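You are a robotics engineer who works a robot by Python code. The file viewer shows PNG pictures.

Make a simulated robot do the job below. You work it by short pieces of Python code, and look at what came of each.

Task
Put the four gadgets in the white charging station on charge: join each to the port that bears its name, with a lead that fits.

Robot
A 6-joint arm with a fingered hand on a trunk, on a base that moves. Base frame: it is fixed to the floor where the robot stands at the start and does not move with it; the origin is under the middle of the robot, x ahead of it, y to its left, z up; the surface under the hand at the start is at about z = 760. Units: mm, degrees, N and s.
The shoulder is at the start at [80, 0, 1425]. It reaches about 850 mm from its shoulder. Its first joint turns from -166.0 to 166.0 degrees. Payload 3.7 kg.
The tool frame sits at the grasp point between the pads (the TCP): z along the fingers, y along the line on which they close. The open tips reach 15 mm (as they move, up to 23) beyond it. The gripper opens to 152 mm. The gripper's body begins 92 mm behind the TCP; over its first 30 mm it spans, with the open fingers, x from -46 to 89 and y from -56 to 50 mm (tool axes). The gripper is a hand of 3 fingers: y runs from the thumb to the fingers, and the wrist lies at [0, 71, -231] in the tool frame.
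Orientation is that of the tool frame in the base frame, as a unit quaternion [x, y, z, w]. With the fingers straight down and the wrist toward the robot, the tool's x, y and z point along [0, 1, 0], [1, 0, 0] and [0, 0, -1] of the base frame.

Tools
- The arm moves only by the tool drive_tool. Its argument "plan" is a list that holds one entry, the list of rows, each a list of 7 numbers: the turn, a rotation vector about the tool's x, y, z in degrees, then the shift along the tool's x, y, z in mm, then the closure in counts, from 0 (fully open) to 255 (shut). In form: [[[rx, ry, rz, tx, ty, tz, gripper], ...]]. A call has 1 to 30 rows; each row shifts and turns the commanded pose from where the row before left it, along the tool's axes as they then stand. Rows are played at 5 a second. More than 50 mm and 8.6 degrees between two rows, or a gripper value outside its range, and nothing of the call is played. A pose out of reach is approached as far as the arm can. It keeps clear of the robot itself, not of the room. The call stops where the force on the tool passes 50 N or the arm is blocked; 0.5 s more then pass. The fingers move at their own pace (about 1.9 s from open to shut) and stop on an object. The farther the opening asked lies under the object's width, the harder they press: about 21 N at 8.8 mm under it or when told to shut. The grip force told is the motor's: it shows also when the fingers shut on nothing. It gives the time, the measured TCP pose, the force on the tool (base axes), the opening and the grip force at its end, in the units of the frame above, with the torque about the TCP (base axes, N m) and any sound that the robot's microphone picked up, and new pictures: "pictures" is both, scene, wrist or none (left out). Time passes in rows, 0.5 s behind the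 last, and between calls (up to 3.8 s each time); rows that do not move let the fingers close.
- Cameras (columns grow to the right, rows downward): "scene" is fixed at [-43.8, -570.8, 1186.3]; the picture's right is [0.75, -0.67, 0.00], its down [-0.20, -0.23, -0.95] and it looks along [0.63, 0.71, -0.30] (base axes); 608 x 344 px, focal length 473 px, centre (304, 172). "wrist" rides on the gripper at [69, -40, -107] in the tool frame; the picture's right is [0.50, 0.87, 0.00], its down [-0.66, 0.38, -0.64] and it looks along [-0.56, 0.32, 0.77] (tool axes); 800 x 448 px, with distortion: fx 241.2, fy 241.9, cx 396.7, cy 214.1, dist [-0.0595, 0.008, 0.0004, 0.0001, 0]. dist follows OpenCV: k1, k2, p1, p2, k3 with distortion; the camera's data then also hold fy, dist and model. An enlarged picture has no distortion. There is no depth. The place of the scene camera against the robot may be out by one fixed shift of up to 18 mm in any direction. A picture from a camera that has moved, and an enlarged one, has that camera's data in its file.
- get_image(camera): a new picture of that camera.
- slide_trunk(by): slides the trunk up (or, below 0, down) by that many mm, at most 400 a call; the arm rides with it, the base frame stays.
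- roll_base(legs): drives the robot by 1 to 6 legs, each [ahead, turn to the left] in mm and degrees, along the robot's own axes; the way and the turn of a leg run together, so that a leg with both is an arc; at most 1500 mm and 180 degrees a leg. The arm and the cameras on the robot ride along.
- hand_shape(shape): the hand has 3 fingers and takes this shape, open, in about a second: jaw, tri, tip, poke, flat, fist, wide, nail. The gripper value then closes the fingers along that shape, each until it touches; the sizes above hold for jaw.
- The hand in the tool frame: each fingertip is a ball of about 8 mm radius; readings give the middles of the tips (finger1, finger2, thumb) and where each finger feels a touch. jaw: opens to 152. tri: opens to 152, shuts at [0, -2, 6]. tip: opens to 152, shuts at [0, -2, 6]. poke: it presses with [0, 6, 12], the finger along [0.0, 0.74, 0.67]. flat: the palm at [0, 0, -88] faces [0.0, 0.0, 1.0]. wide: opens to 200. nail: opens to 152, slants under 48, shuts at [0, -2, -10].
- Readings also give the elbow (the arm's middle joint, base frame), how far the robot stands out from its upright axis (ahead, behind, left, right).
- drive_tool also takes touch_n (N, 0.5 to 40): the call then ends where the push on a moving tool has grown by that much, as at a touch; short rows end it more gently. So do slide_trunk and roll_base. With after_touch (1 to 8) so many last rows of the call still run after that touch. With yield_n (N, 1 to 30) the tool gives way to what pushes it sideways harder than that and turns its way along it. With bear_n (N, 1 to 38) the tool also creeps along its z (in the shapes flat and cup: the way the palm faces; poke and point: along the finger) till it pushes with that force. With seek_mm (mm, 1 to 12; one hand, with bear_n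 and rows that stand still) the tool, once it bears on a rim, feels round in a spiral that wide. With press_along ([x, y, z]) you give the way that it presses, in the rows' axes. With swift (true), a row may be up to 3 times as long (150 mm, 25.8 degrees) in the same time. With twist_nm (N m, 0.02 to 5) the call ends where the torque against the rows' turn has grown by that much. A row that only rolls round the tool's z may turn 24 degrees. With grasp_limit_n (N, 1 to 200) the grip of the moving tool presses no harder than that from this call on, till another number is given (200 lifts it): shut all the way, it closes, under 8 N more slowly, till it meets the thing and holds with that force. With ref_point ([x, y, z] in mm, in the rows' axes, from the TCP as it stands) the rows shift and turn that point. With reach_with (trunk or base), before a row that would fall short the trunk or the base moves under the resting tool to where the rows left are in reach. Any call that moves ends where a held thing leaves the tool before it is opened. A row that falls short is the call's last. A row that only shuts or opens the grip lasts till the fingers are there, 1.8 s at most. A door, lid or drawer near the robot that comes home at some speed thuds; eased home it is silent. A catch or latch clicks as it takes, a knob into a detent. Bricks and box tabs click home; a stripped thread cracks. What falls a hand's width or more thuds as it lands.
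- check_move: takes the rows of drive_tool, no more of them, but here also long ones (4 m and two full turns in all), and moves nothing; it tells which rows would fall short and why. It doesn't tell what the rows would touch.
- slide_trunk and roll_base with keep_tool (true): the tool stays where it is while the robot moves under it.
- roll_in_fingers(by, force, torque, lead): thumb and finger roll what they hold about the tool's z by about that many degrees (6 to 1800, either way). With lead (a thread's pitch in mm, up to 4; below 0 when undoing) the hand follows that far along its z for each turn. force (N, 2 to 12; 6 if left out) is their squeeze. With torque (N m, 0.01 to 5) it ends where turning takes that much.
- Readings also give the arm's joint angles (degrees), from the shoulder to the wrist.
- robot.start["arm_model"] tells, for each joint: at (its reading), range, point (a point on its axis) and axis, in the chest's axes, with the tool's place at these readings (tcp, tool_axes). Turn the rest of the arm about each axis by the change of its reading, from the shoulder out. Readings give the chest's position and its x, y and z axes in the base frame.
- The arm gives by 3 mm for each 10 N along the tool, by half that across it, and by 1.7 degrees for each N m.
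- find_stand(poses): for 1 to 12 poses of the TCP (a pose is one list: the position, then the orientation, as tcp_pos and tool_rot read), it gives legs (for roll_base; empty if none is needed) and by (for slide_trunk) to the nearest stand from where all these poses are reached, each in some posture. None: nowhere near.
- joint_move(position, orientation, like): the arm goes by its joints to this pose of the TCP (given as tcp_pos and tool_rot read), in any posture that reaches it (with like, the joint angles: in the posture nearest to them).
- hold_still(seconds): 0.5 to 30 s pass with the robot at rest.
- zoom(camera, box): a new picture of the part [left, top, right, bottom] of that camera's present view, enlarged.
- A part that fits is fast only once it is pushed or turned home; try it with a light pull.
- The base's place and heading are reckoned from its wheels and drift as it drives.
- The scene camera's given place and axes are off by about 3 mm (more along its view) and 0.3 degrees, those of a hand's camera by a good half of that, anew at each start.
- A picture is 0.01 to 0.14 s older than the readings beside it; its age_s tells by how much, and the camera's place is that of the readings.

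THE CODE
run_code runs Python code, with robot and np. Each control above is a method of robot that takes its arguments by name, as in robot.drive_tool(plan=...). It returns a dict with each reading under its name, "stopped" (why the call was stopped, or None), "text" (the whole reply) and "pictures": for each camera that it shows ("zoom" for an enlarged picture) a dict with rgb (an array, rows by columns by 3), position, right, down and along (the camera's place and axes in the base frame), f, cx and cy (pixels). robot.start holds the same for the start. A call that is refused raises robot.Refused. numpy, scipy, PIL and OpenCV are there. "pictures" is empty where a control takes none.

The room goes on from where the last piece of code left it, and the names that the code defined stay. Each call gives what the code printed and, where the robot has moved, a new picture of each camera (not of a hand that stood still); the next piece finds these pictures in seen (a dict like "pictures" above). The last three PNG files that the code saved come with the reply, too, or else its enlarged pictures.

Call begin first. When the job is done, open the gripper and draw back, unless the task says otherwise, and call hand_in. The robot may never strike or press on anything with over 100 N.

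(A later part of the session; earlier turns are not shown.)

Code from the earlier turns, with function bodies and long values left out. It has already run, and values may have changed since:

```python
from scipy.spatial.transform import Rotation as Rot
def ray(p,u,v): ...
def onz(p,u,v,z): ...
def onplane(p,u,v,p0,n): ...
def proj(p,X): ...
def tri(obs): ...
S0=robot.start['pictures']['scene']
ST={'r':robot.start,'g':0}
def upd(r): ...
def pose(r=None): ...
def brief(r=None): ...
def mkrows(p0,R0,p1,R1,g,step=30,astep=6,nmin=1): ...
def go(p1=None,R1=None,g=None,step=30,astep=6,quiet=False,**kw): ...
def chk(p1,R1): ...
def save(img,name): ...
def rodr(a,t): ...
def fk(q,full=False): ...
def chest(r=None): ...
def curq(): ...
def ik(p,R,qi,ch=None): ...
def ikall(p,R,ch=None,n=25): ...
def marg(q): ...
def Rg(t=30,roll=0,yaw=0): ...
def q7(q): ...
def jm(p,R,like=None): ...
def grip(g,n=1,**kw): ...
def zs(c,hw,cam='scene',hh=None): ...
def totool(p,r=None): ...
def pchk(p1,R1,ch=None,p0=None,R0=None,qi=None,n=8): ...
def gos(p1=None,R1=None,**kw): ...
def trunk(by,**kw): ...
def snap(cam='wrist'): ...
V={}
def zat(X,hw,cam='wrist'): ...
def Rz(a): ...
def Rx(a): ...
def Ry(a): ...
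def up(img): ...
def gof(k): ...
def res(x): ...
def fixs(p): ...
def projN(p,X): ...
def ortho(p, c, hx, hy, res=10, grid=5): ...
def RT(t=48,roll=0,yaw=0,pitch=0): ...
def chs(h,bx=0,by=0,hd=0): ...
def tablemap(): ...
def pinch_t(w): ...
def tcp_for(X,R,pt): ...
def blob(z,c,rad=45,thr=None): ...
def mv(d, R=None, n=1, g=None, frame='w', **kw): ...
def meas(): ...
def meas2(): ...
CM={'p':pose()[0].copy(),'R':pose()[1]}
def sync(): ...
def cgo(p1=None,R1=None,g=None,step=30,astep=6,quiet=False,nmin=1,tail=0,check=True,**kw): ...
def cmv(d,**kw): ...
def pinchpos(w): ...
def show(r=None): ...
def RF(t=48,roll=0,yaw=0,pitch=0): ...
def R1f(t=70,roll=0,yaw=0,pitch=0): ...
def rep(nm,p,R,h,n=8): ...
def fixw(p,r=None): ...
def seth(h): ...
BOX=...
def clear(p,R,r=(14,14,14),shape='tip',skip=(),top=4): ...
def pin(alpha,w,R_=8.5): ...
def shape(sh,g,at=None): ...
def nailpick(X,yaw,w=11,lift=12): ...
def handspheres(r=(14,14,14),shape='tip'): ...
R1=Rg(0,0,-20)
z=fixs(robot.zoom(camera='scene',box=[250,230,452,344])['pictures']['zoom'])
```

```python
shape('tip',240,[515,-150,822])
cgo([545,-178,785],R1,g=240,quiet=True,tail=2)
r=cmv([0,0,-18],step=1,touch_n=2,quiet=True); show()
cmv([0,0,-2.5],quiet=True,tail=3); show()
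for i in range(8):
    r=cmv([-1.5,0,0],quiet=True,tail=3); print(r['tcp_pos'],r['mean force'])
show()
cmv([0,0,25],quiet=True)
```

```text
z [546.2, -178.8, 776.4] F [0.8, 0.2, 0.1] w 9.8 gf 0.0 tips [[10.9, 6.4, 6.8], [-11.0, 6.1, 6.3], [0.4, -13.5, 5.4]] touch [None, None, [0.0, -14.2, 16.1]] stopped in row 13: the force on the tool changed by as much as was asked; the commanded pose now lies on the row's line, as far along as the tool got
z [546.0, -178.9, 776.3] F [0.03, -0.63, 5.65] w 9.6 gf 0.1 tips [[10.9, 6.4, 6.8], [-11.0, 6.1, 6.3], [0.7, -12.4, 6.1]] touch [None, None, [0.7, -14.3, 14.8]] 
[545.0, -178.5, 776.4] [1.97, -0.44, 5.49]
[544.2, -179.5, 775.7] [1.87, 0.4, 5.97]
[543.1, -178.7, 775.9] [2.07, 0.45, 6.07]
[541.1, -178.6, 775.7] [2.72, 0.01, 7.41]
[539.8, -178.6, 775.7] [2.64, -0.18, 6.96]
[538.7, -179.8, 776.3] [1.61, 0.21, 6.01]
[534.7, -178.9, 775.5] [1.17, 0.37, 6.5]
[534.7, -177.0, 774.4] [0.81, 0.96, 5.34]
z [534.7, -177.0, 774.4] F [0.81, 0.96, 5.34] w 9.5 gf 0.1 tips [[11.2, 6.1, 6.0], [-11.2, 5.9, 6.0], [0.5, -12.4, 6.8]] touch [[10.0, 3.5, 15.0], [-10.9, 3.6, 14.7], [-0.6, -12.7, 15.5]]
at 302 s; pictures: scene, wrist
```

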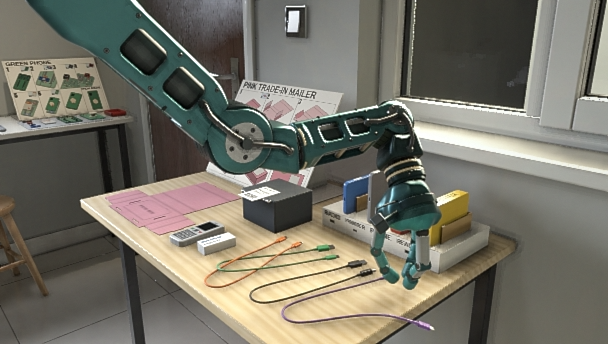

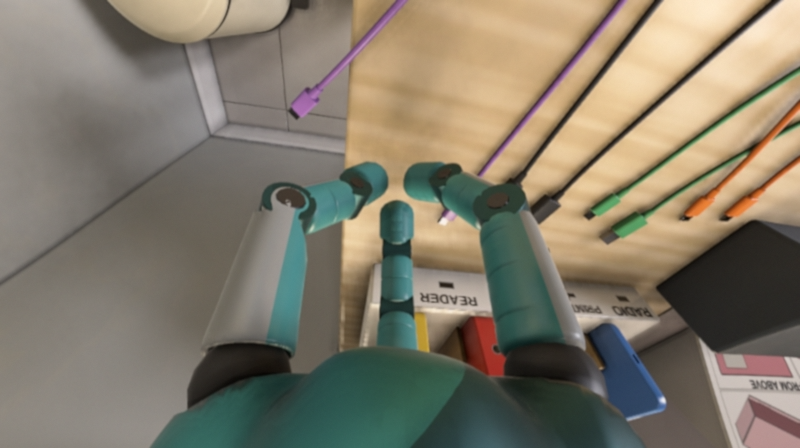

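```python
shape('nail',205,[515,-150,822])
R1=Rg(0,0,-3)
cgo([561,-128,785],R1,quiet=True,tail=2)
z=zat([561,-131,763],100); save(ortho(z,[555,-125,763],35,50,res=8),'a.png')
```

```text
at 309 s; pictures: scene, wrist, a.png
```

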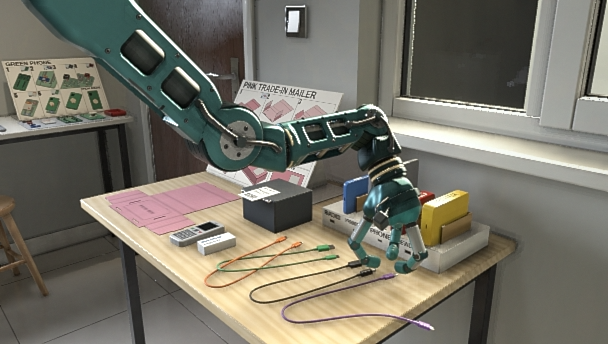

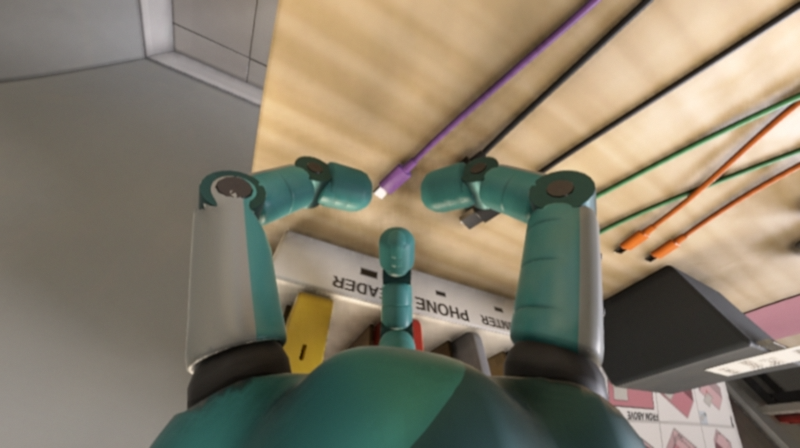

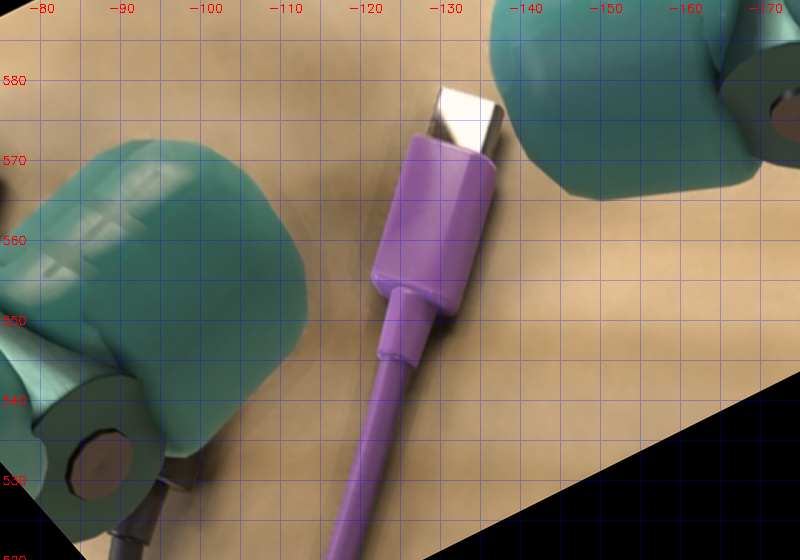

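```python
def nailpick(X,yaw,lone=270,w=11,lift=12,extra=11):
    R=Rg(0,0,yaw); go_=int(round(255-(w+extra)/152*255)); e=np.array([np.cos(np.radians(lone)),np.sin(np.radians(lone)),0])
    p=np.array([X[0],X[1],775.])-R.apply(e)*(w/4+1.7)
    cgo(p,R,g=go_,tail=2,quiet=True,grasp_limit_n=200)
    r=cmv([0,0,-21],step=1,touch_n=2.5,quiet=True); show()
    grip(go_,4,bear_n=3); show(); im0=zs([397,200],80,'wrist')['rgb']
    if ST['r']['tcp_pos'][2]>760.6:
        print('too high'); sync(); cmv([0,0,15],quiet=True); save(im0,'pick.png'); return False
    grip(255,3,grasp_limit_n=5,bear_n=3); show(); sync()
    cmv([0,0,lift],step=8,quiet=True,tail=2); show()
    save(np.hstack([im0,zs([397,200],80,'wrist')['rgb']]),'pick.png')
    return ST['r']['grip_width']>4 and not ST['r']['stopped']
R1=Rg(0,0,36)
print(pchk([561,-133,790],R1), clear(np.array([561,-133,760]),R1,(19,19,19),'nail',skip=('table',)))
cgo([561,-133,790],R1,quiet=True)
print(nailpick([563,-129.8],36,150))
```

```text
(array([   9.8 ,   26.32,   74.25,  -28.17,  -71.81, -133.83]), np.float64(27.67054752842013), np.float64(9.161428448409995e-12)) [(26.9, 'station', 'th2'), (31.5, 'station', 'th1'), (35.0, 'yellow', 'body'), (35.3, 'yellow', 'th2')]
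z [560.3, -133.8, 757.6] F [-0.2, -1.5, 1.1] w 21.1 gf 0.0 tips [[16.2, 8.4, -10.6], [-16.5, 9.5, -9.6], [-0.4, -19.1, -10.3]] touch [None, None, [0.4, -18.5, -2.5]] stopped in row 18: the force on the tool changed by as much as was asked; the commanded pose now lies on the row's line, as far along as the tool got
z [559.9, -134.3, 757.2] F [0.4, 0.46, 2.1] w 22.7 gf 0.1 tips [[16.5, 10.1, -9.9], [-16.5, 9.5, -9.6], [-0.8, -20.7, -10.5]] touch [None, [-16.5, 9.8, -1.8], [0.4, -20.0, -1.5]] 
z [560.3, -134.6, 757.6] F [0.17, -0.13, 3.59] w 13.4 gf 4.9 tips [[12.8, 7.6, -10.8], [-12.9, 7.6, -10.7], [-0.1, -13.0, -11.0]] touch [[8.2, 7.2, -4.8], [-8.3, 4.3, -6.1], [-2.8, -9.1, -3.8]] 
z [560.7, -133.5, 768.3] F [-0.01, 0.07, -0.32] w 13.1 gf 5.1 tips [[13.3, 6.6, -9.8], [-13.2, 6.4, -10.3], [-0.1, -13.0, -11.0]] touch [[6.3, 8.9, -4.3], [-7.5, 2.6, -5.7], [-4.2, -7.4, -5.4]] 
True
at 319 s; pictures: scene, wrist, pick.png
```

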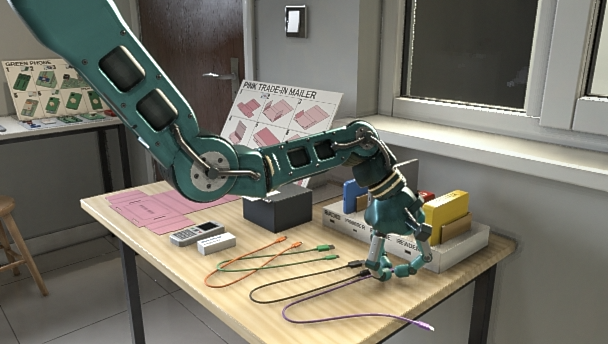

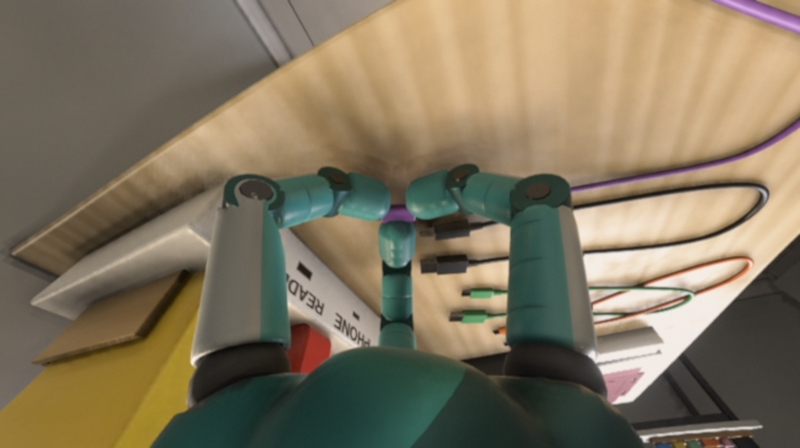

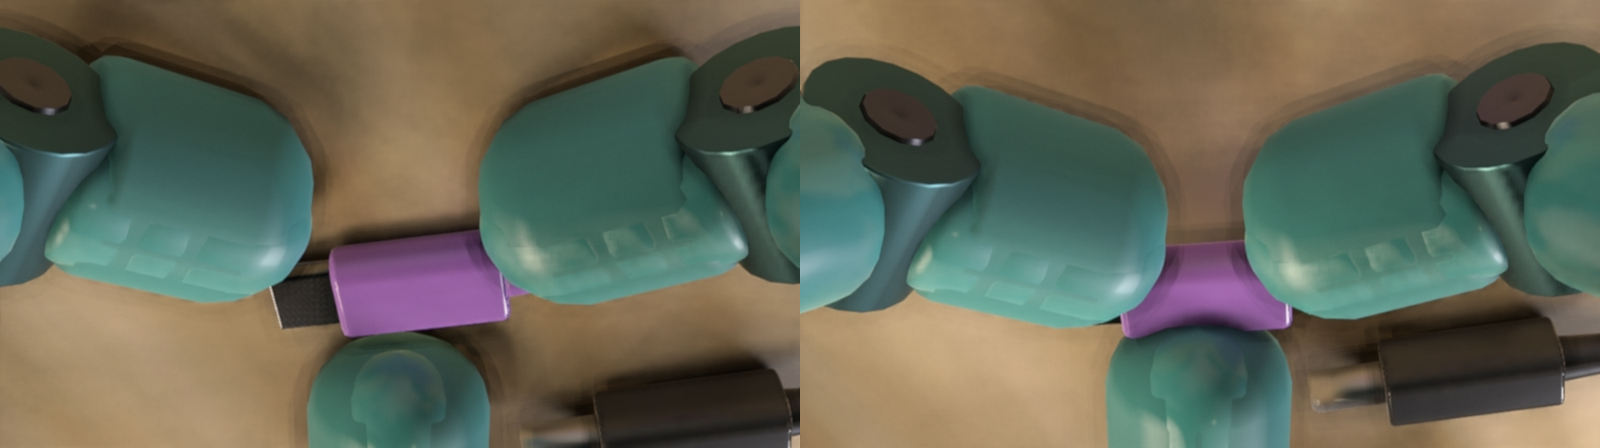

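```python
cgo([570,-160,770],Rg(0,0,34),step=10,quiet=True)
r=cmv([0,0,-14],step=1.5,touch_n=2,quiet=True); show()
grip(212,4); cmv([0,0,35],quiet=True); 
cgo([545,-160,810],Rg(15,0,0),quiet=True)
R1=RT(25,0,-18)
def pinN(w,alpha=150):
    u=np.array([np.cos(np.radians(alpha)),np.sin(np.radians(alpha)),0]); r=(w/2+7.5)/.866; return -u*r/2+np.array([0,0,-10.])
cgo(tcp_for([564,-156,790],R1,pinN(11)),R1,tail=2)
z=zat([570,-158,763],100); save(ortho(z,[565,-158,763],35,50,res=8),'a.png')
```

```text
z [570.8, -159.1, 757.6] F [-0.8, 0.3, 0.0] w 13.1 gf 5.0 tips [[13.3, 6.6, -9.8], [-12.3, 6.8, -10.4], [-0.1, -13.0, -11.0]] touch [[5.7, 8.1, -4.8], [-8.1, 3.1, -6.3], [-3.8, -8.6, -6.0]] stopped in row 10: the force on the tool changed by as much as was asked; the commanded pose now lies on the row's line, as far along as the tool got
t 328.9 stop: None | p [ 573.8 -159.4  783.2] | F [0.0, -0.1, 0.4] T [-0.02, 0.03, 0.01] | w 25.9 gf 0.0 | q [10.3, 28.6, 0.0, 67.7, -33.8, -97.7, -48.9]
    {'mean force': [0.21, 0.15, -0.81], 'fingertips': [[18.3, 11.1, -8.6], [-18.6, 10.5, -9.6], [0.6, -20.7, -9.6]], "joints allow a turn about the tool's z of": [230.0, -110.0]}
    read-cmd [-0.69  0.01 -0.91] [ 0.32  0.03 -0.03]
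at 329 s; pictures: scene, wrist, a.png
```

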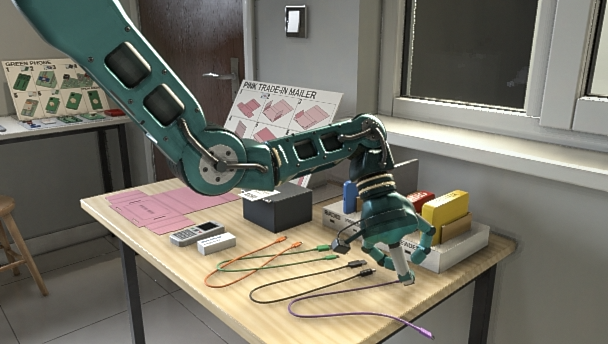

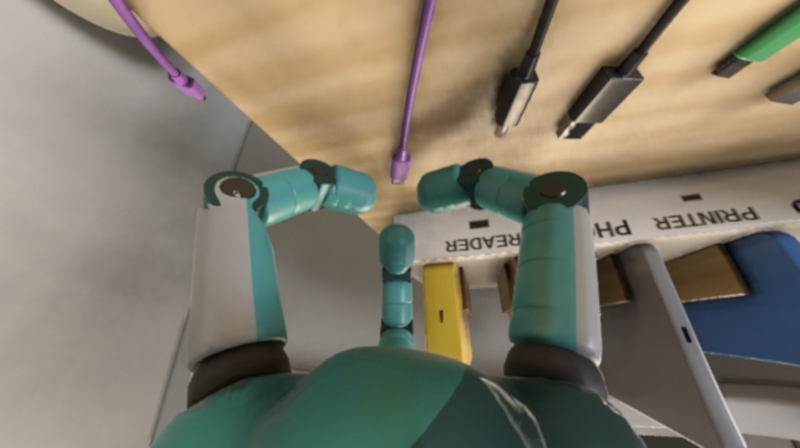

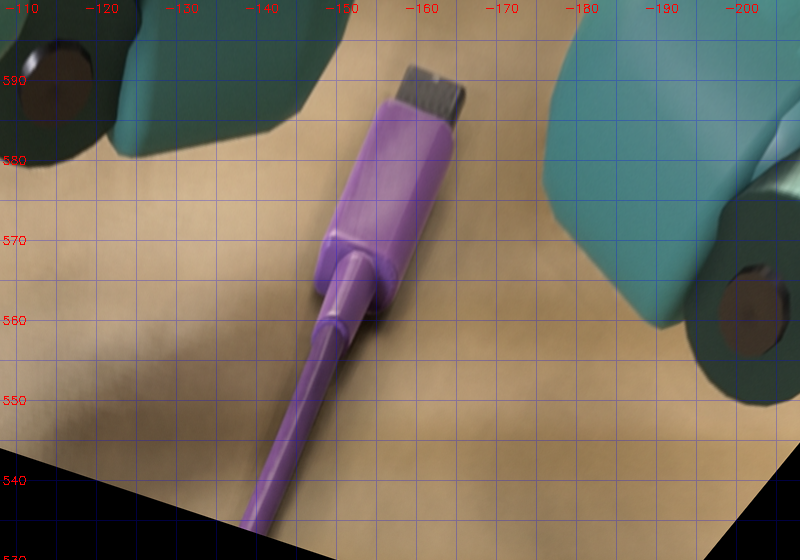

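```python
R1=RT(25,-1.5,-23)
p1=tcp_for([570.5,-154.8,780],R1,pinN(11)); print(clear(p1-[0,0,12],R1,(19,19,19),'nail',skip=('table',)))
cgo(p1,R1,g=220,tail=3,quiet=True)
r=cmv([0,0,-17],step=1,touch_n=2.5,quiet=True); show()
dn=R1.inv().apply([0,0,-1.]).tolist()
r=grip(220,4,bear_n=3,press_along=dn); show()
ims=[zs([397,200],80,'wrist')['rgb']]
r=grip(255,3,grasp_limit_n=5,bear_n=3,press_along=dn); show(); sync(); ims.append(zs([397,200],80,'wrist')['rgb'])
cmv([0,0,8],step=8,quiet=True,tail=2); show(); ims.append(zs([397,200],80,'wrist')['rgb'])
cmv([0,0,4],step=8,quiet=True,tail=5); show(); ims.append(zs([397,200],80,'wrist')['rgb'])
save(np.vstack([np.hstack(ims[:2]),np.hstack(ims[2:])]),'a.png')
z2=zs([415,300],70); save(z2['rgb'],'b.png')
```

```text
[(13.6, 'station', 'f21'), (14.1, 'yellow', 'f22'), (16.6, 'yellow', 'f21'), (20.5, 'station', 'f22')]
z [580.5, -158.4, 763.7] F [-0.3, -0.8, -0.2] w 20.3 gf 0.2 tips [[16.6, 8.9, -9.8], [-16.5, 9.1, -9.7], [0.2, -18.5, -9.8]] touch [[20.9, 6.0, -2.8], None, None] stopped in row 12: the force on the tool changed by as much as was asked; the commanded pose now lies on the row's line, as far along as the tool got
z [580.4, -158.6, 763.6] F [0.22, 0.18, 2.4] w 20.6 gf 0.1 tips [[16.6, 8.9, -9.8], [-16.5, 9.1, -9.7], [0.2, -18.5, -9.8]] touch [[21.3, 6.4, -2.3], None, None] 
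z [580.4, -158.4, 763.2] F [-0.27, 0.66, 2.33] w 7.9 gf 5.3 tips [[11.1, 5.7, -9.7], [-3.9, 2.4, -12.6], [-0.1, -14.1, -9.2]] touch [[8.5, -0.6, -4.2], None, [5.4, -9.7, -3.6]] 
z [579.9, -158.7, 770.6] F [0.0, 0.13, 0.0] w 6.7 gf 2.8 tips [[11.1, 5.7, -9.7], [-4.1, 1.7, -12.9], [-0.1, -14.1, -9.2]] touch [[9.4, 0.1, -3.0], [1.7, -1.8, -6.1], [3.9, -8.9, -5.1]] 
z [581.2, -158.5, 773.7] F [0.03, 0.19, -0.01] w 7.2 gf 3.5 tips [[11.1, 5.7, -9.7], [-4.1, 1.7, -12.9], [-0.1, -14.1, -9.2]] touch [[7.9, 0.4, -3.2], None, [3.3, -9.1, -6.4]]
at 338 s; pictures: scene, wrist, a.png, b.png
```

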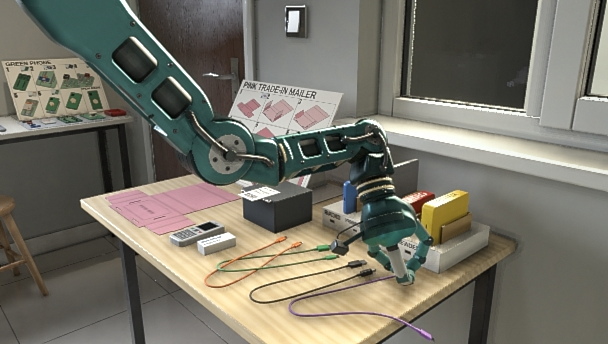

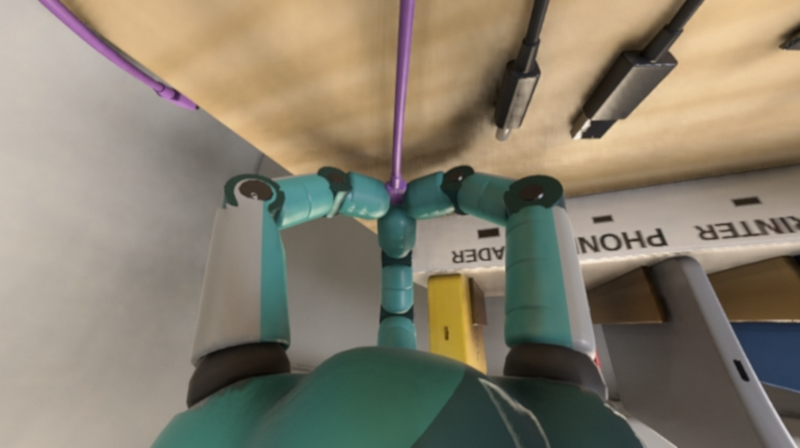

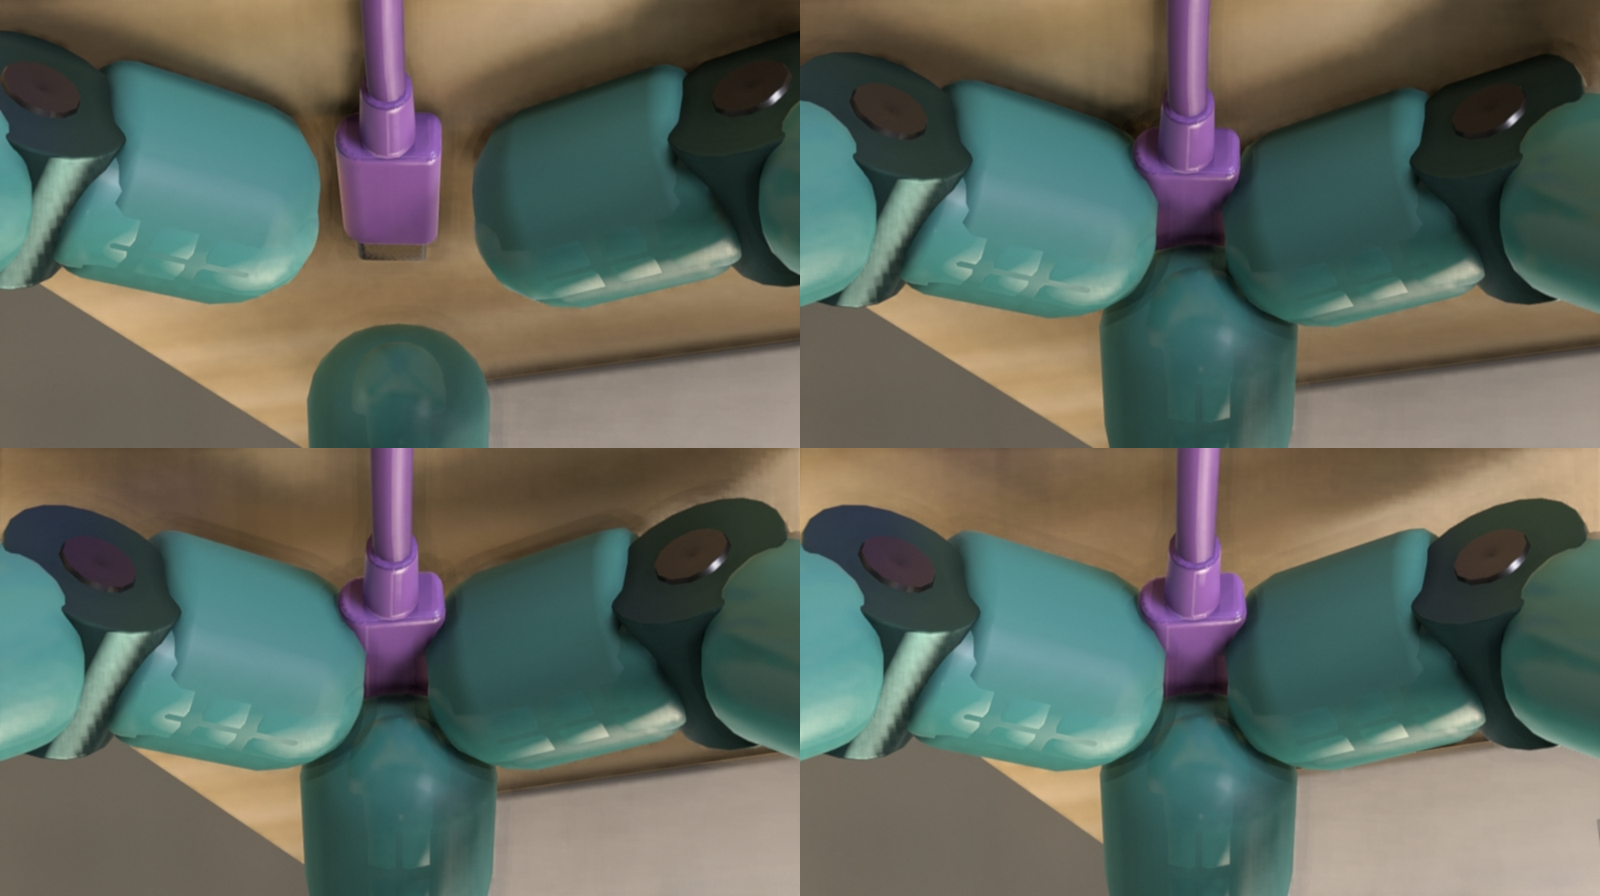

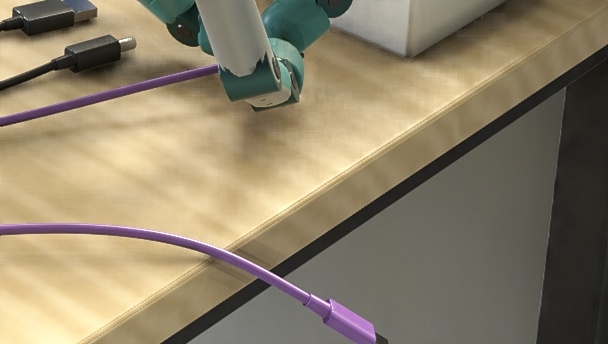

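```python
print('div yL',tri([(V['w2c'],195,284),(V['w3e'],235,281)]))
print('div rR',tri([(V['w2c'],367,285),(fixs(V['s2']),343,83)]))
print('div rL',tri([(V['w2c'],535,284),(V['w3e'],548,305)]))
print('div gR',tri([(V['w2c'],750,282),(fixs(V['s1']),440,178)]))
print('div gL',onplane(V['w3b'],102,167,[655,0,0],[1,0,0]),'div bR',onplane(V['w3b'],338,183,[655,0,0],[1,0,0]))
S1=fixs(S0)
for n,(u,v) in dict(blue=(346,181),grey=(371,172),red=(397,202),yellow=(426,204)).items(): print(n,onplane(S1,u,v,[643,0,0],[1,0,0]))
for nm,uv in dict(yl=(0,300),yr=(135,300),rl=(373,300),rr=(521,300)).items(): print(nm,onplane(V['w2c'],*uv,[638.5,0,0],[1,0,0]))
print('box',tri([(V['w3'],487,153),(S1,311,221)]), onplane(S1,276,201,[528,0,0],[1,0,0]))
z=fixs(zs([400,300],78)); save(ortho(z,[470,-180,762],120,110,res=3.5,grid=10),'a.png')
```

```text
div yL (array([ 666.43, -131.1 ,  838.05]), array([1.31, 1.31]))
div rR (array([664.52, -97.44, 838.07]), array([0.4, 0.4]))
div rL (array([667.8 , -65.14, 837.99]), array([1.19, 1.19]))
div gR (array([664.84, -23.38, 838.34]), array([0.87, 0.87]))
div gL [655.    -6.24 842.58] div bR [655.    42.09 842.27]
blue [643.    52.54 878.21]
grey [643.   -12.71 912.54]
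red [643.   -77.96 868.88]
yellow [ 643.   -140.35  882.71]
yl [ 638.5 -158.3  847.3]
yr [ 638.5  -134.91  847.46]
rl [638.5  -93.68 847.75]
rr [638.5  -68.04 847.93]
box (array([629.98, 143.32, 767.09]), array([2.81, 2.81])) [528.   140.21 839.36]
Traceback (most recent call last):
  File "code61", line 11, in <module>
    z=fixs(zs([400,300],78)); save(ortho(z,[470,-180,762],120,110,res=3.5,grid=10),'a.png')
           ~~^^^^^^^^^^^^^^
  File "code12", line 5, in zs
    return robot.zoom(camera=cam,box=[float(c[0]-hw),float(c[1]-hh),float(c[0]+hw),float(c[1]+hh)])['pictures']['zoom']
           ~~~~~~~~~~^^^^^^^^^^^^^^^^^^^^^^^^^^^^^^^^^^^^^^^^^^^^^^^^^^^^^^^^^^^^^^^^^^^^^^^^^^^^^^
Refused: 344.13157894736844 is not a number from 0 to 344
at 338 s; pictures: none, as the robot has not moved
```

```python
def zs(c,hw,cam='scene',hh=None):
    W,H=(608,344) if cam=='scene' else (800,448)
    hh=hh or hw*H/W; c=np.clip(c,[hw+.01,hh+.01],[W-hw-.01,H-hh-.01])
    return robot.zoom(camera=cam,box=[float(c[0]-hw),float(c[1]-hh),float(c[0]+hw),float(c[1]+hh)])['pictures']['zoom']
BOX.update(blue=([638,45,803],[790,56,879]),grey=([638,-20,803],[800,-10,913]),red=([638,-94,803],[750,-68,869]),yellow=([638,-159,803],[760,-134.5,883]),box=([526,141,760],[632,270,840]),
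 dy=([664,-134,803],[760,-130,838]),drr=([664,-98,803],[760,-94,838]),drl=([664,-68,803],[760,-64,838]),dgr=([664,-24,803],[760,-20,838]),dgl=([664,-10,803],[760,-5,838]),dbr=([664,41,803],[760,45,838]),dbl=([664,56,803],[760,60,838]))
for t in (10,15,20):
  for y in (-114,-44,17,80):
    R=RT(t); p=tcp_for([626,y,815],R,pinN(11)); 
    print(t,y,clear(p,R,(13,5,13),'nail',top=3),[(h,round(ik(p,R,curq(),chs(h))[1])) for h in (1250,1300,1350)])
z=fixs(zs([400,300],78)); save(ortho(z,[470,-180,762],120,110,res=3.5,grid=10),'a.png')
```

```text
10 -114 [(5.1, 'red', 'f10'), (5.2, 'station', 'f20'), (5.4, 'yellow', 'th0')] [(1250, 0), (1300, 3), (1350, 22)]
10 -44 [(-3.9, 'grey', 'body'), (2.5, 'grey', 'f2base'), (5.2, 'station', 'f20')] [(1250, 0), (1300, 1), (1350, 20)]
10 17 [(-1.9, 'grey', 'body'), (5.2, 'station', 'f20'), (5.5, 'grey', 'f2base')] [(1250, 0), (1300, 5), (1350, 24)]
10 80 [(-0.1, 'box', 'f12'), (5.2, 'station', 'f20'), (5.9, 'station', 'f10')] [(1250, 0), (1300, 14), (1350, 33)]
15 -114 [(5.1, 'red', 'f10'), (5.4, 'yellow', 'th0'), (5.9, 'station', 'f10')] [(1250, 0), (1300, 0), (1350, 8)]
15 -44 [(2.6, 'grey', 'body'), (2.9, 'grey', 'f2base'), (5.9, 'station', 'f10')] [(1250, 0), (1300, 0), (1350, 7)]
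15 17 [(4.3, 'grey', 'body'), (5.8, 'grey', 'f2base'), (5.9, 'station', 'f10')] [(1250, 0), (1300, 0), (1350, 10)]
15 80 [(-0.9, 'box', 'f12'), (5.9, 'station', 'f10'), (5.9, 'station', 'th0')] [(1250, 0), (1300, 0), (1350, 20)]
20 -114 [(5.1, 'red', 'f10'), (5.4, 'yellow', 'th0'), (6.0, 'station', 'f10')] [(1250, 0), (1300, 0), (1350, 0)]
20 -44 [(5.0, 'grey', 'f2base'), (6.0, 'station', 'f10'), (6.0, 'station', 'th0')] [(1250, 0), (1300, 0), (1350, 0)]
20 17 [(6.0, 'station', 'f10'), (6.0, 'station', 'th0'), (7.3, 'station', 'f20')] [(1250, 0), (1300, 0), (1350, 0)]
20 80 [(-1.2, 'box', 'f12'), (6.0, 'box', 'f11'), (6.0, 'station', 'f10')] [(1250, 0), (1300, 0), (1350, 7)]
at 338 s; pictures: a.png
```

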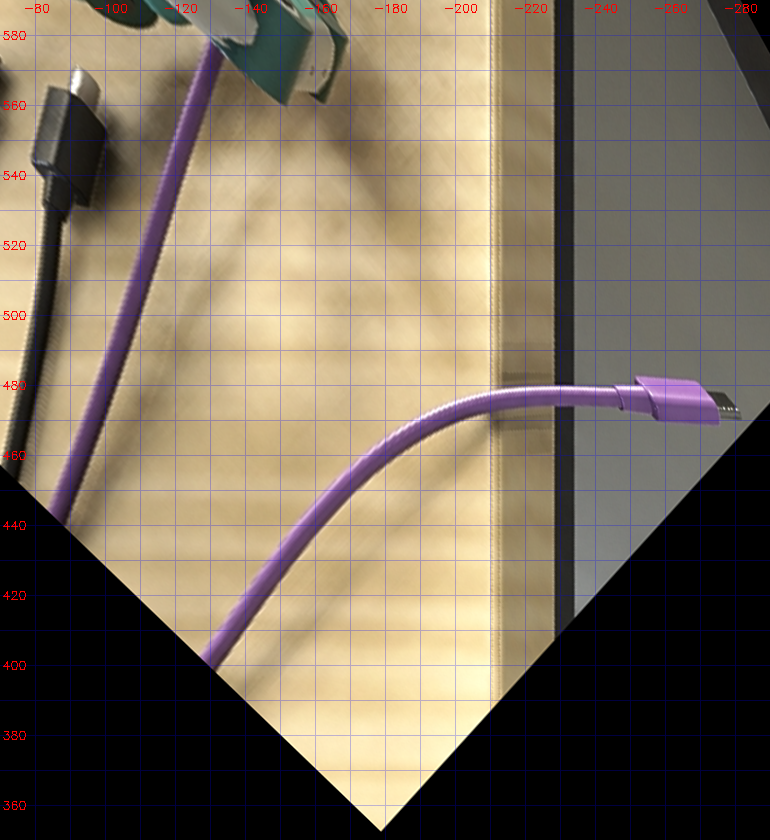

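```python
seth(1260)
R1=RT(12,0,0)
cgo(tcp_for([585,-140,800],RT(20,0,-12),pinN(11)),RT(20,0,-12),step=10,astep=3,quiet=True); show()
cgo(tcp_for([600,-114,813],R1,pinN(11)),R1,step=10,astep=3,tail=2); show()
def pinchN(w=11,al=150): P_,R_=pose(); return P_+R_.apply(pinN(w,al))
def two(X=None,hw=51):
    X=pinchN() if X is None else X
    a=zs([397,195],67,'wrist'); b=fixs(zs(proj(fixs(S0),X),hw)); return a,b
a,b=two()
```

```text
z [594.2, -141.0, 793.4] F [-0.9, -0.1, 0.9] w 6.9 gf 2.9 tips [[11.1, 5.7, -9.7], [-4.1, 1.7, -12.9], [-0.1, -14.1, -9.2]] touch [[8.8, -0.6, -2.1], [-50.8, 31.9, -38.1], [2.9, -9.4, -5.4]] 
t 342.2 stop: None | p [ 609.4 -112.9  805.1] | F [0.6, -1.2, -0.1] T [0.01, -0.01, -0.02] | w 4.4 gf 3.1 | q [5.7, 42.1, 0.0, 57.0, -35.9, -103.5, -69.1]
    {'mean force': [0.19, 0.22, -0.57], 'fingertips': [[11.0, 7.1, -9.7], [-3.0, 2.0, -12.4], [0.2, -12.9, -9.0]], 'touch': [[7.7, 0.6, -3.8], [2.8, -0.4, -7.1], [3.9, -8.0, -4.0]], "joints allow a turn about the tool's z of": [240.0, -100.0]}
    read-cmd [-0.02  1.1   0.32] [ 0.02  0.36 -0.42]
z [609.4, -112.9, 805.1] F [0.19, 0.22, -0.57] w 4.4 gf 3.1 tips [[11.0, 7.1, -9.7], [-3.0, 2.0, -12.4], [0.2, -12.9, -9.0]] touch [[7.7, 0.6, -3.8], [2.8, -0.4, -7.1], [3.9, -8.0, -4.0]]
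at 343 s; pictures: scene, wrist, 476_zoom.png, 477_zoom.png
```

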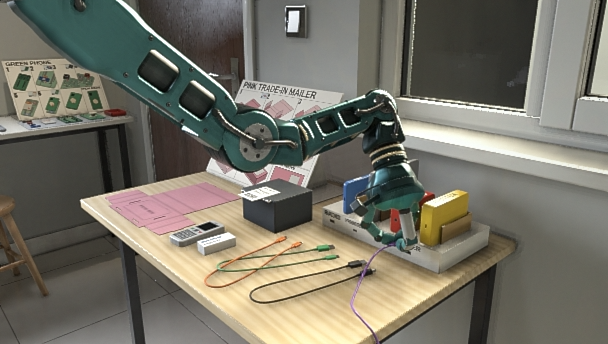

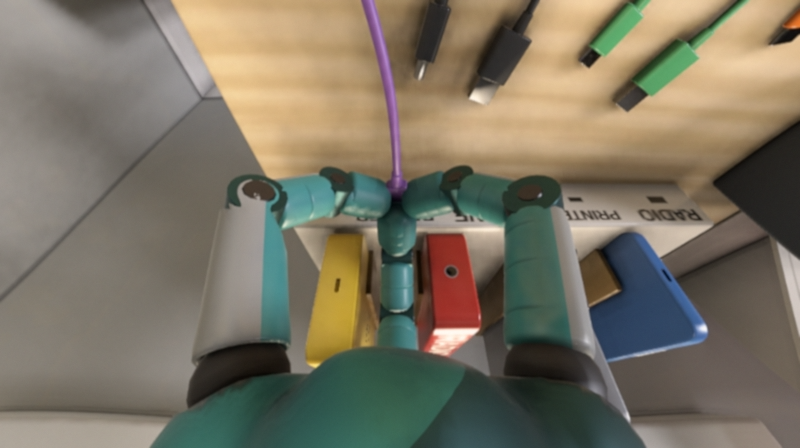

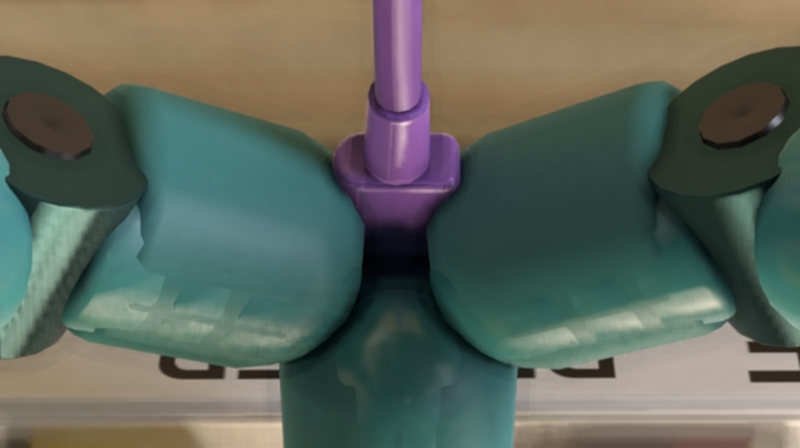

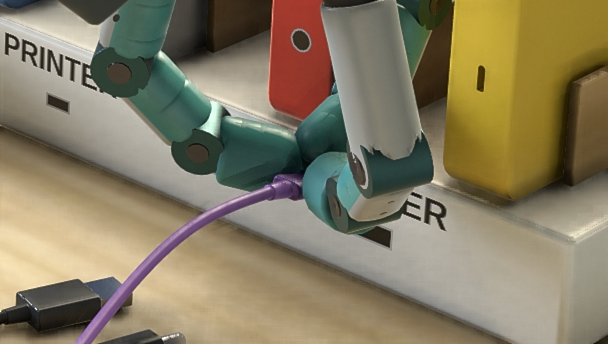

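```python
def pathclear(p1,R1,r=(14,14,14),shape=None,skip=(),n=10):
    shape=shape or ST.get('shape','nail'); p0,R0=CM['p'],CM['R']; rv=(R0.inv()*R1).as_rotvec()
    return min(clear(p0+(np.array(p1)-p0)*s_,R0*Rot.from_rotvec(rv*s_),r,shape,skip,top=1)[0]+(round(s_,2),) for s_ in np.linspace(0,1,n+1)[1:])
def sgo(p1=None,R1=None,need=4,r=None,skip=(),**kw):
    p1=CM['p'] if p1 is None else np.array(p1,float); R1=CM['R'] if R1 is None else R1
    if r is None:
        r=tuple(float(np.hypot(t[0],t[1])) for t in ST['r']['fingertips'])
        if 'g' in kw: r=tuple(max(x,7.3+76*(1-kw['g']/255)) for x in r)
    c=pathclear(p1,R1,r,skip=skip)
    if c[0]<need: raise Exception(f'too close {c}')
    kw.setdefault('quiet',True)
    return cgo(p1,R1,**kw)
sgo([560,-114,825],RT(30),step=8,astep=2.5); show()
r=upd(robot.slide_trunk(by=100.)); show()
r=upd(robot.slide_trunk(by=110.)); show(); sync()
```

```text
z [559.9, -112.2, 827.0] F [-0.4, -0.5, -0.5] w 4.4 gf 3.9 tips [[11.0, 7.1, -9.7], [-3.0, 2.0, -12.4], [0.2, -12.9, -9.0]] touch [[7.9, 0.5, -5.1], [3.4, 0.6, -7.2], [4.5, -7.5, -3.9]] 
z [559.2, -112.0, 924.7] F [-1.1, -0.3, -0.4] w 4.4 gf 3.0 tips [[11.0, 7.1, -9.7], [-3.0, 2.0, -12.4], [0.2, -12.9, -9.0]] touch [[8.1, 0.3, -4.1], [3.1, -0.4, -6.8], [4.7, -7.7, -4.5]] 
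z [560.0, -114.8, 1034.9] F [0.0, -0.1, -0.3] w 4.4 gf 4.3 tips [[11.0, 7.1, -9.7], [-3.0, 2.0, -12.4], [0.2, -12.9, -9.0]] touch [[8.0, 0.1, -4.1], [3.0, -0.6, -5.9], [3.3, -8.0, -3.3]]
at 352 s; pictures: scene, wrist
```

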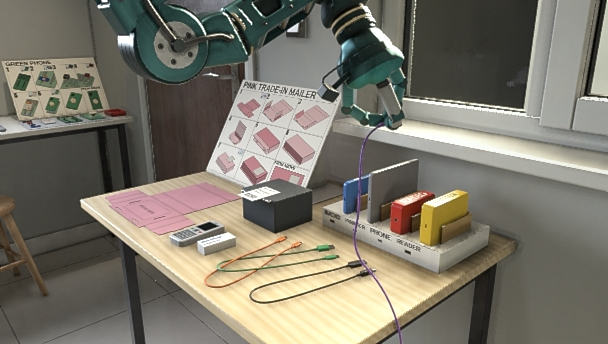

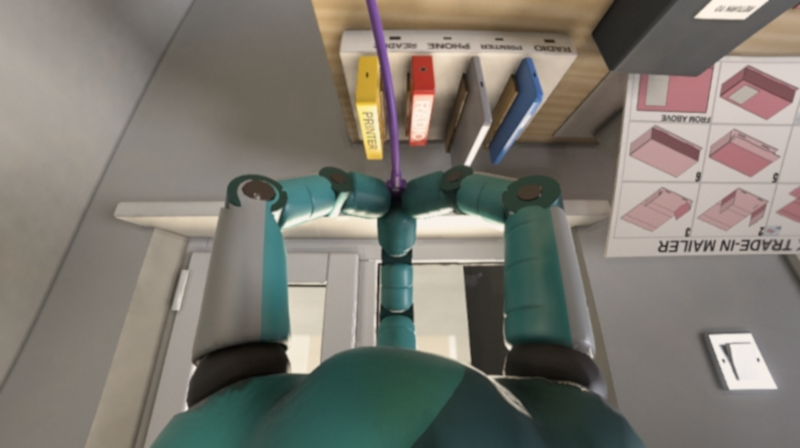

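```python
for p,t in (([560,-114,1150],45),([570,-114,1220],55),([570,-114,1270],60)):
    print(pchk(p,RT(t)))
cgo([560,-114,1150],RT(48),step=10,astep=2,quiet=True); show()
```

```text
(array([   8.53,   20.12,  119.81,  -32.34, -109.58,  -74.13]), np.float64(5.415487972707368), np.float64(2.969305154844243e-12))
(array([   9.07,   23.38,  127.59,  -30.96, -111.07,  -73.91]), np.float64(3.9300034674747195), np.float64(4.977691063747519e-13))
(array([   9.46,   27.54,  132.29,  -30.92, -114.73,  -75.57]), np.float64(0.27130643509126173), np.float64(5.472685089920237e-13))
z [559.6, -111.2, 1150.4] F [0.5, -0.2, -0.1] w 4.4 gf 3.3 tips [[11.0, 7.1, -9.7], [-3.0, 2.0, -12.4], [0.2, -12.9, -9.0]] touch [[8.1, -0.2, -3.3], [2.1, 0.7, -7.4], [4.2, -7.6, -3.9]]
at 358 s; pictures: scene, wrist
```

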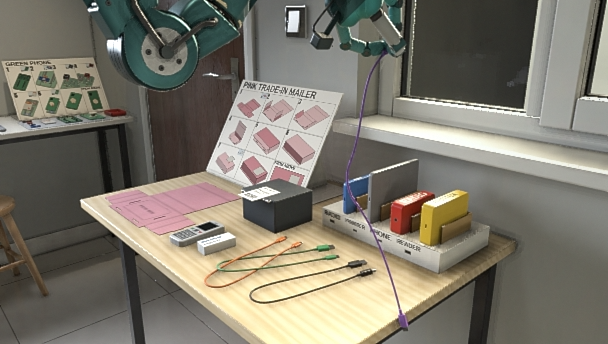

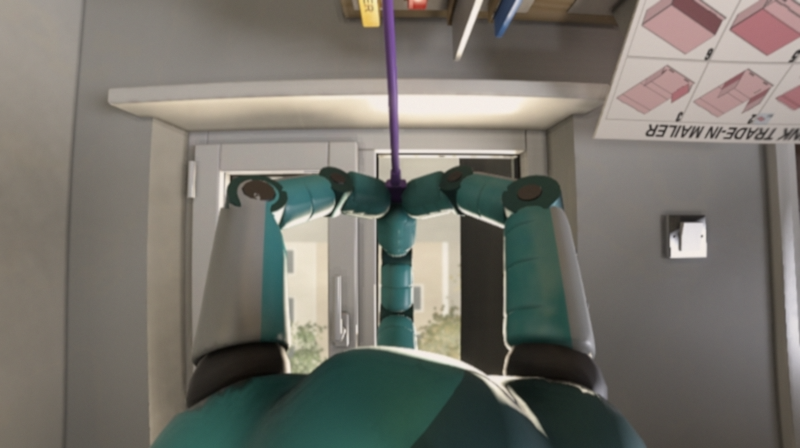

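```python
cgo([560,-175,1155],RT(48),step=6,quiet=True)
cgo([560,-175,1195],RT(52),step=4,astep=2,quiet=True); 
cgo([555,-160,1195],RT(52),step=3,astep=2,quiet=True); 
r=upd(robot.hold_still(seconds=3)); show()
z=zs([395,280],80)
```

```text
z [555.5, -158.1, 1195.1] F [0.04, 0.1, -0.05] w 4.0 gf 3.7 tips [[10.0, 6.1, -8.5], [-3.2, 1.7, -12.5], [0.2, -12.9, -9.0]] touch [[7.1, 1.1, -6.3], None, [4.5, -8.6, -4.0]]
at 370 s; pictures: scene, wrist, 489_zoom.png
```

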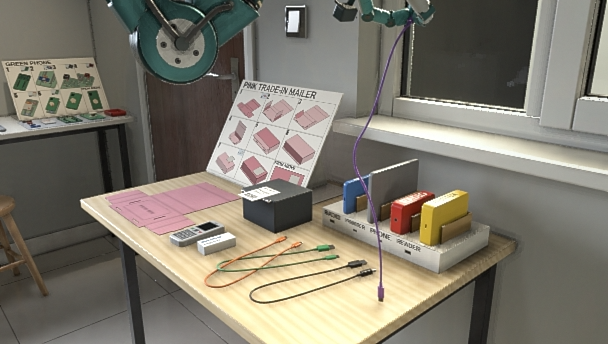

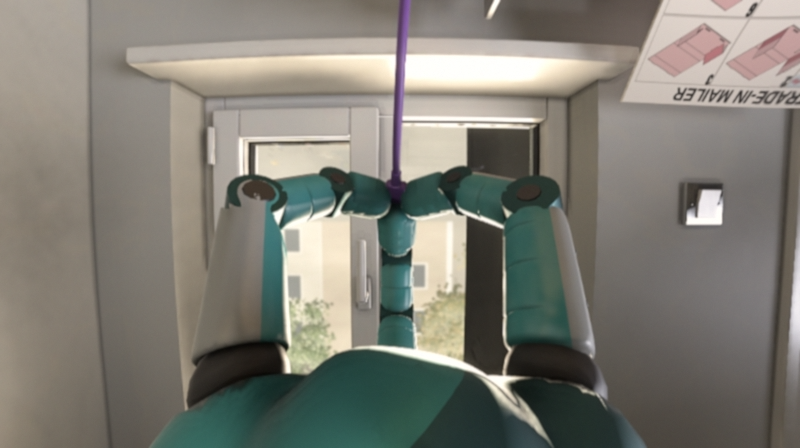

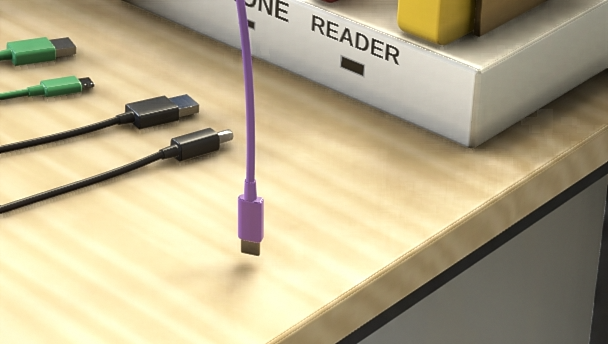

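```python
cgo([585,-160,1192],RT(52),step=3,quiet=True); robot.hold_still(seconds=1.5)
cgo([580,-160,1170],RT(50),step=4,astep=2,quiet=True)
cgo([530,-150,1100],RT(46),step=6,astep=2,quiet=True); show()
```

```text
z [530.4, -147.6, 1101.1] F [-0.3, 0.3, -1.4] w 4.4 gf 4.4 tips [[10.0, 5.9, -10.2], [-3.2, 1.7, -12.5], [0.2, -12.9, -9.0]] touch [[7.2, 1.3, -5.9], None, [3.9, -7.9, -4.0]]
at 380 s; pictures: scene, wrist
```

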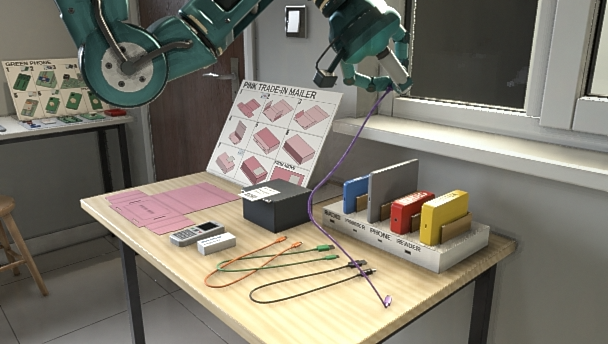

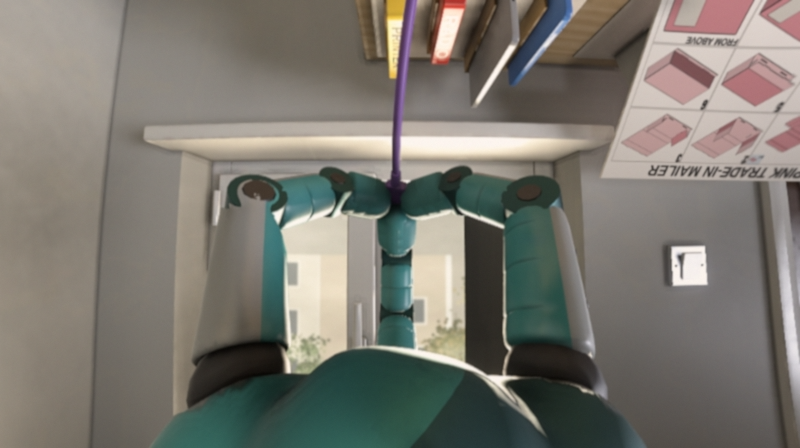

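```python
z=zs([380,290],51)
```

```text
at 380 s; pictures: 496_zoom.png
```

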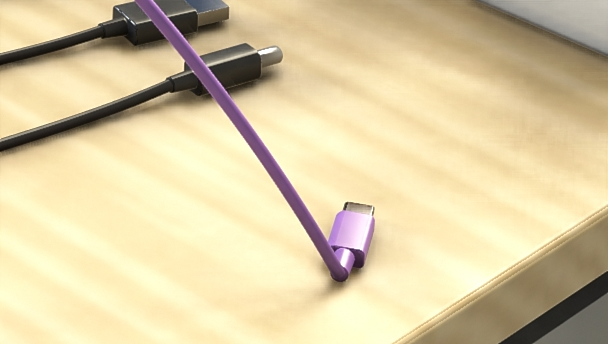

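```python
cgo([530,-130,1040],RT(40),step=6,astep=2,quiet=True)
r=upd(robot.slide_trunk(by=-100.)); sync()
cgo([545,-120,CM['p'][2]],RT(35),step=6,astep=2,quiet=True)
r=upd(robot.slide_trunk(by=-60.)); sync(); show()
```

```text
z [545.0, -121.5, 882.9] F [0.0, -0.1, 0.7] w 4.5 gf 3.7 tips [[10.5, 6.0, -9.3], [-3.2, 1.7, -12.5], [0.6, -13.3, -9.9]] touch [[6.5, 1.2, -6.0], [1.1, 1.6, -6.8], [3.8, -7.6, -3.9]]
at 388 s; pictures: scene, wrist
```

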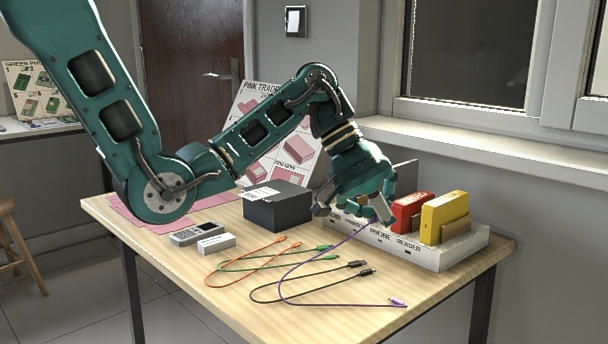

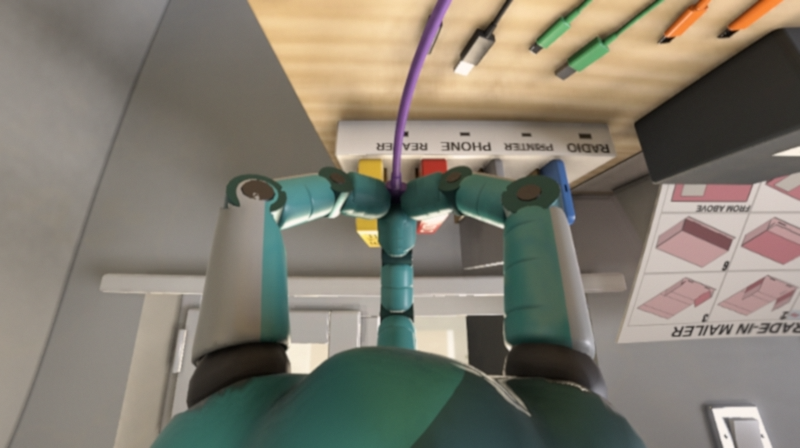

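```python
r=upd(robot.slide_trunk(by=-45.)); sync(); show()
z=fixs(zs([380,295],60)); save(z['rgb'],'b.png'); m,z=tablemap(); save(m,'a.png')
```

```text
z [543.7, -120.5, 837.1] F [0.3, 0.2, 0.4] w 4.3 gf 3.2 tips [[9.8, 6.0, -8.8], [-2.3, 2.3, -10.9], [0.6, -13.3, -9.9]] touch [[6.8, 1.6, -5.8], [1.3, 1.8, -6.9], [4.3, -8.2, -4.3]]
at 389 s; pictures: scene, wrist, b.png, a.png
```

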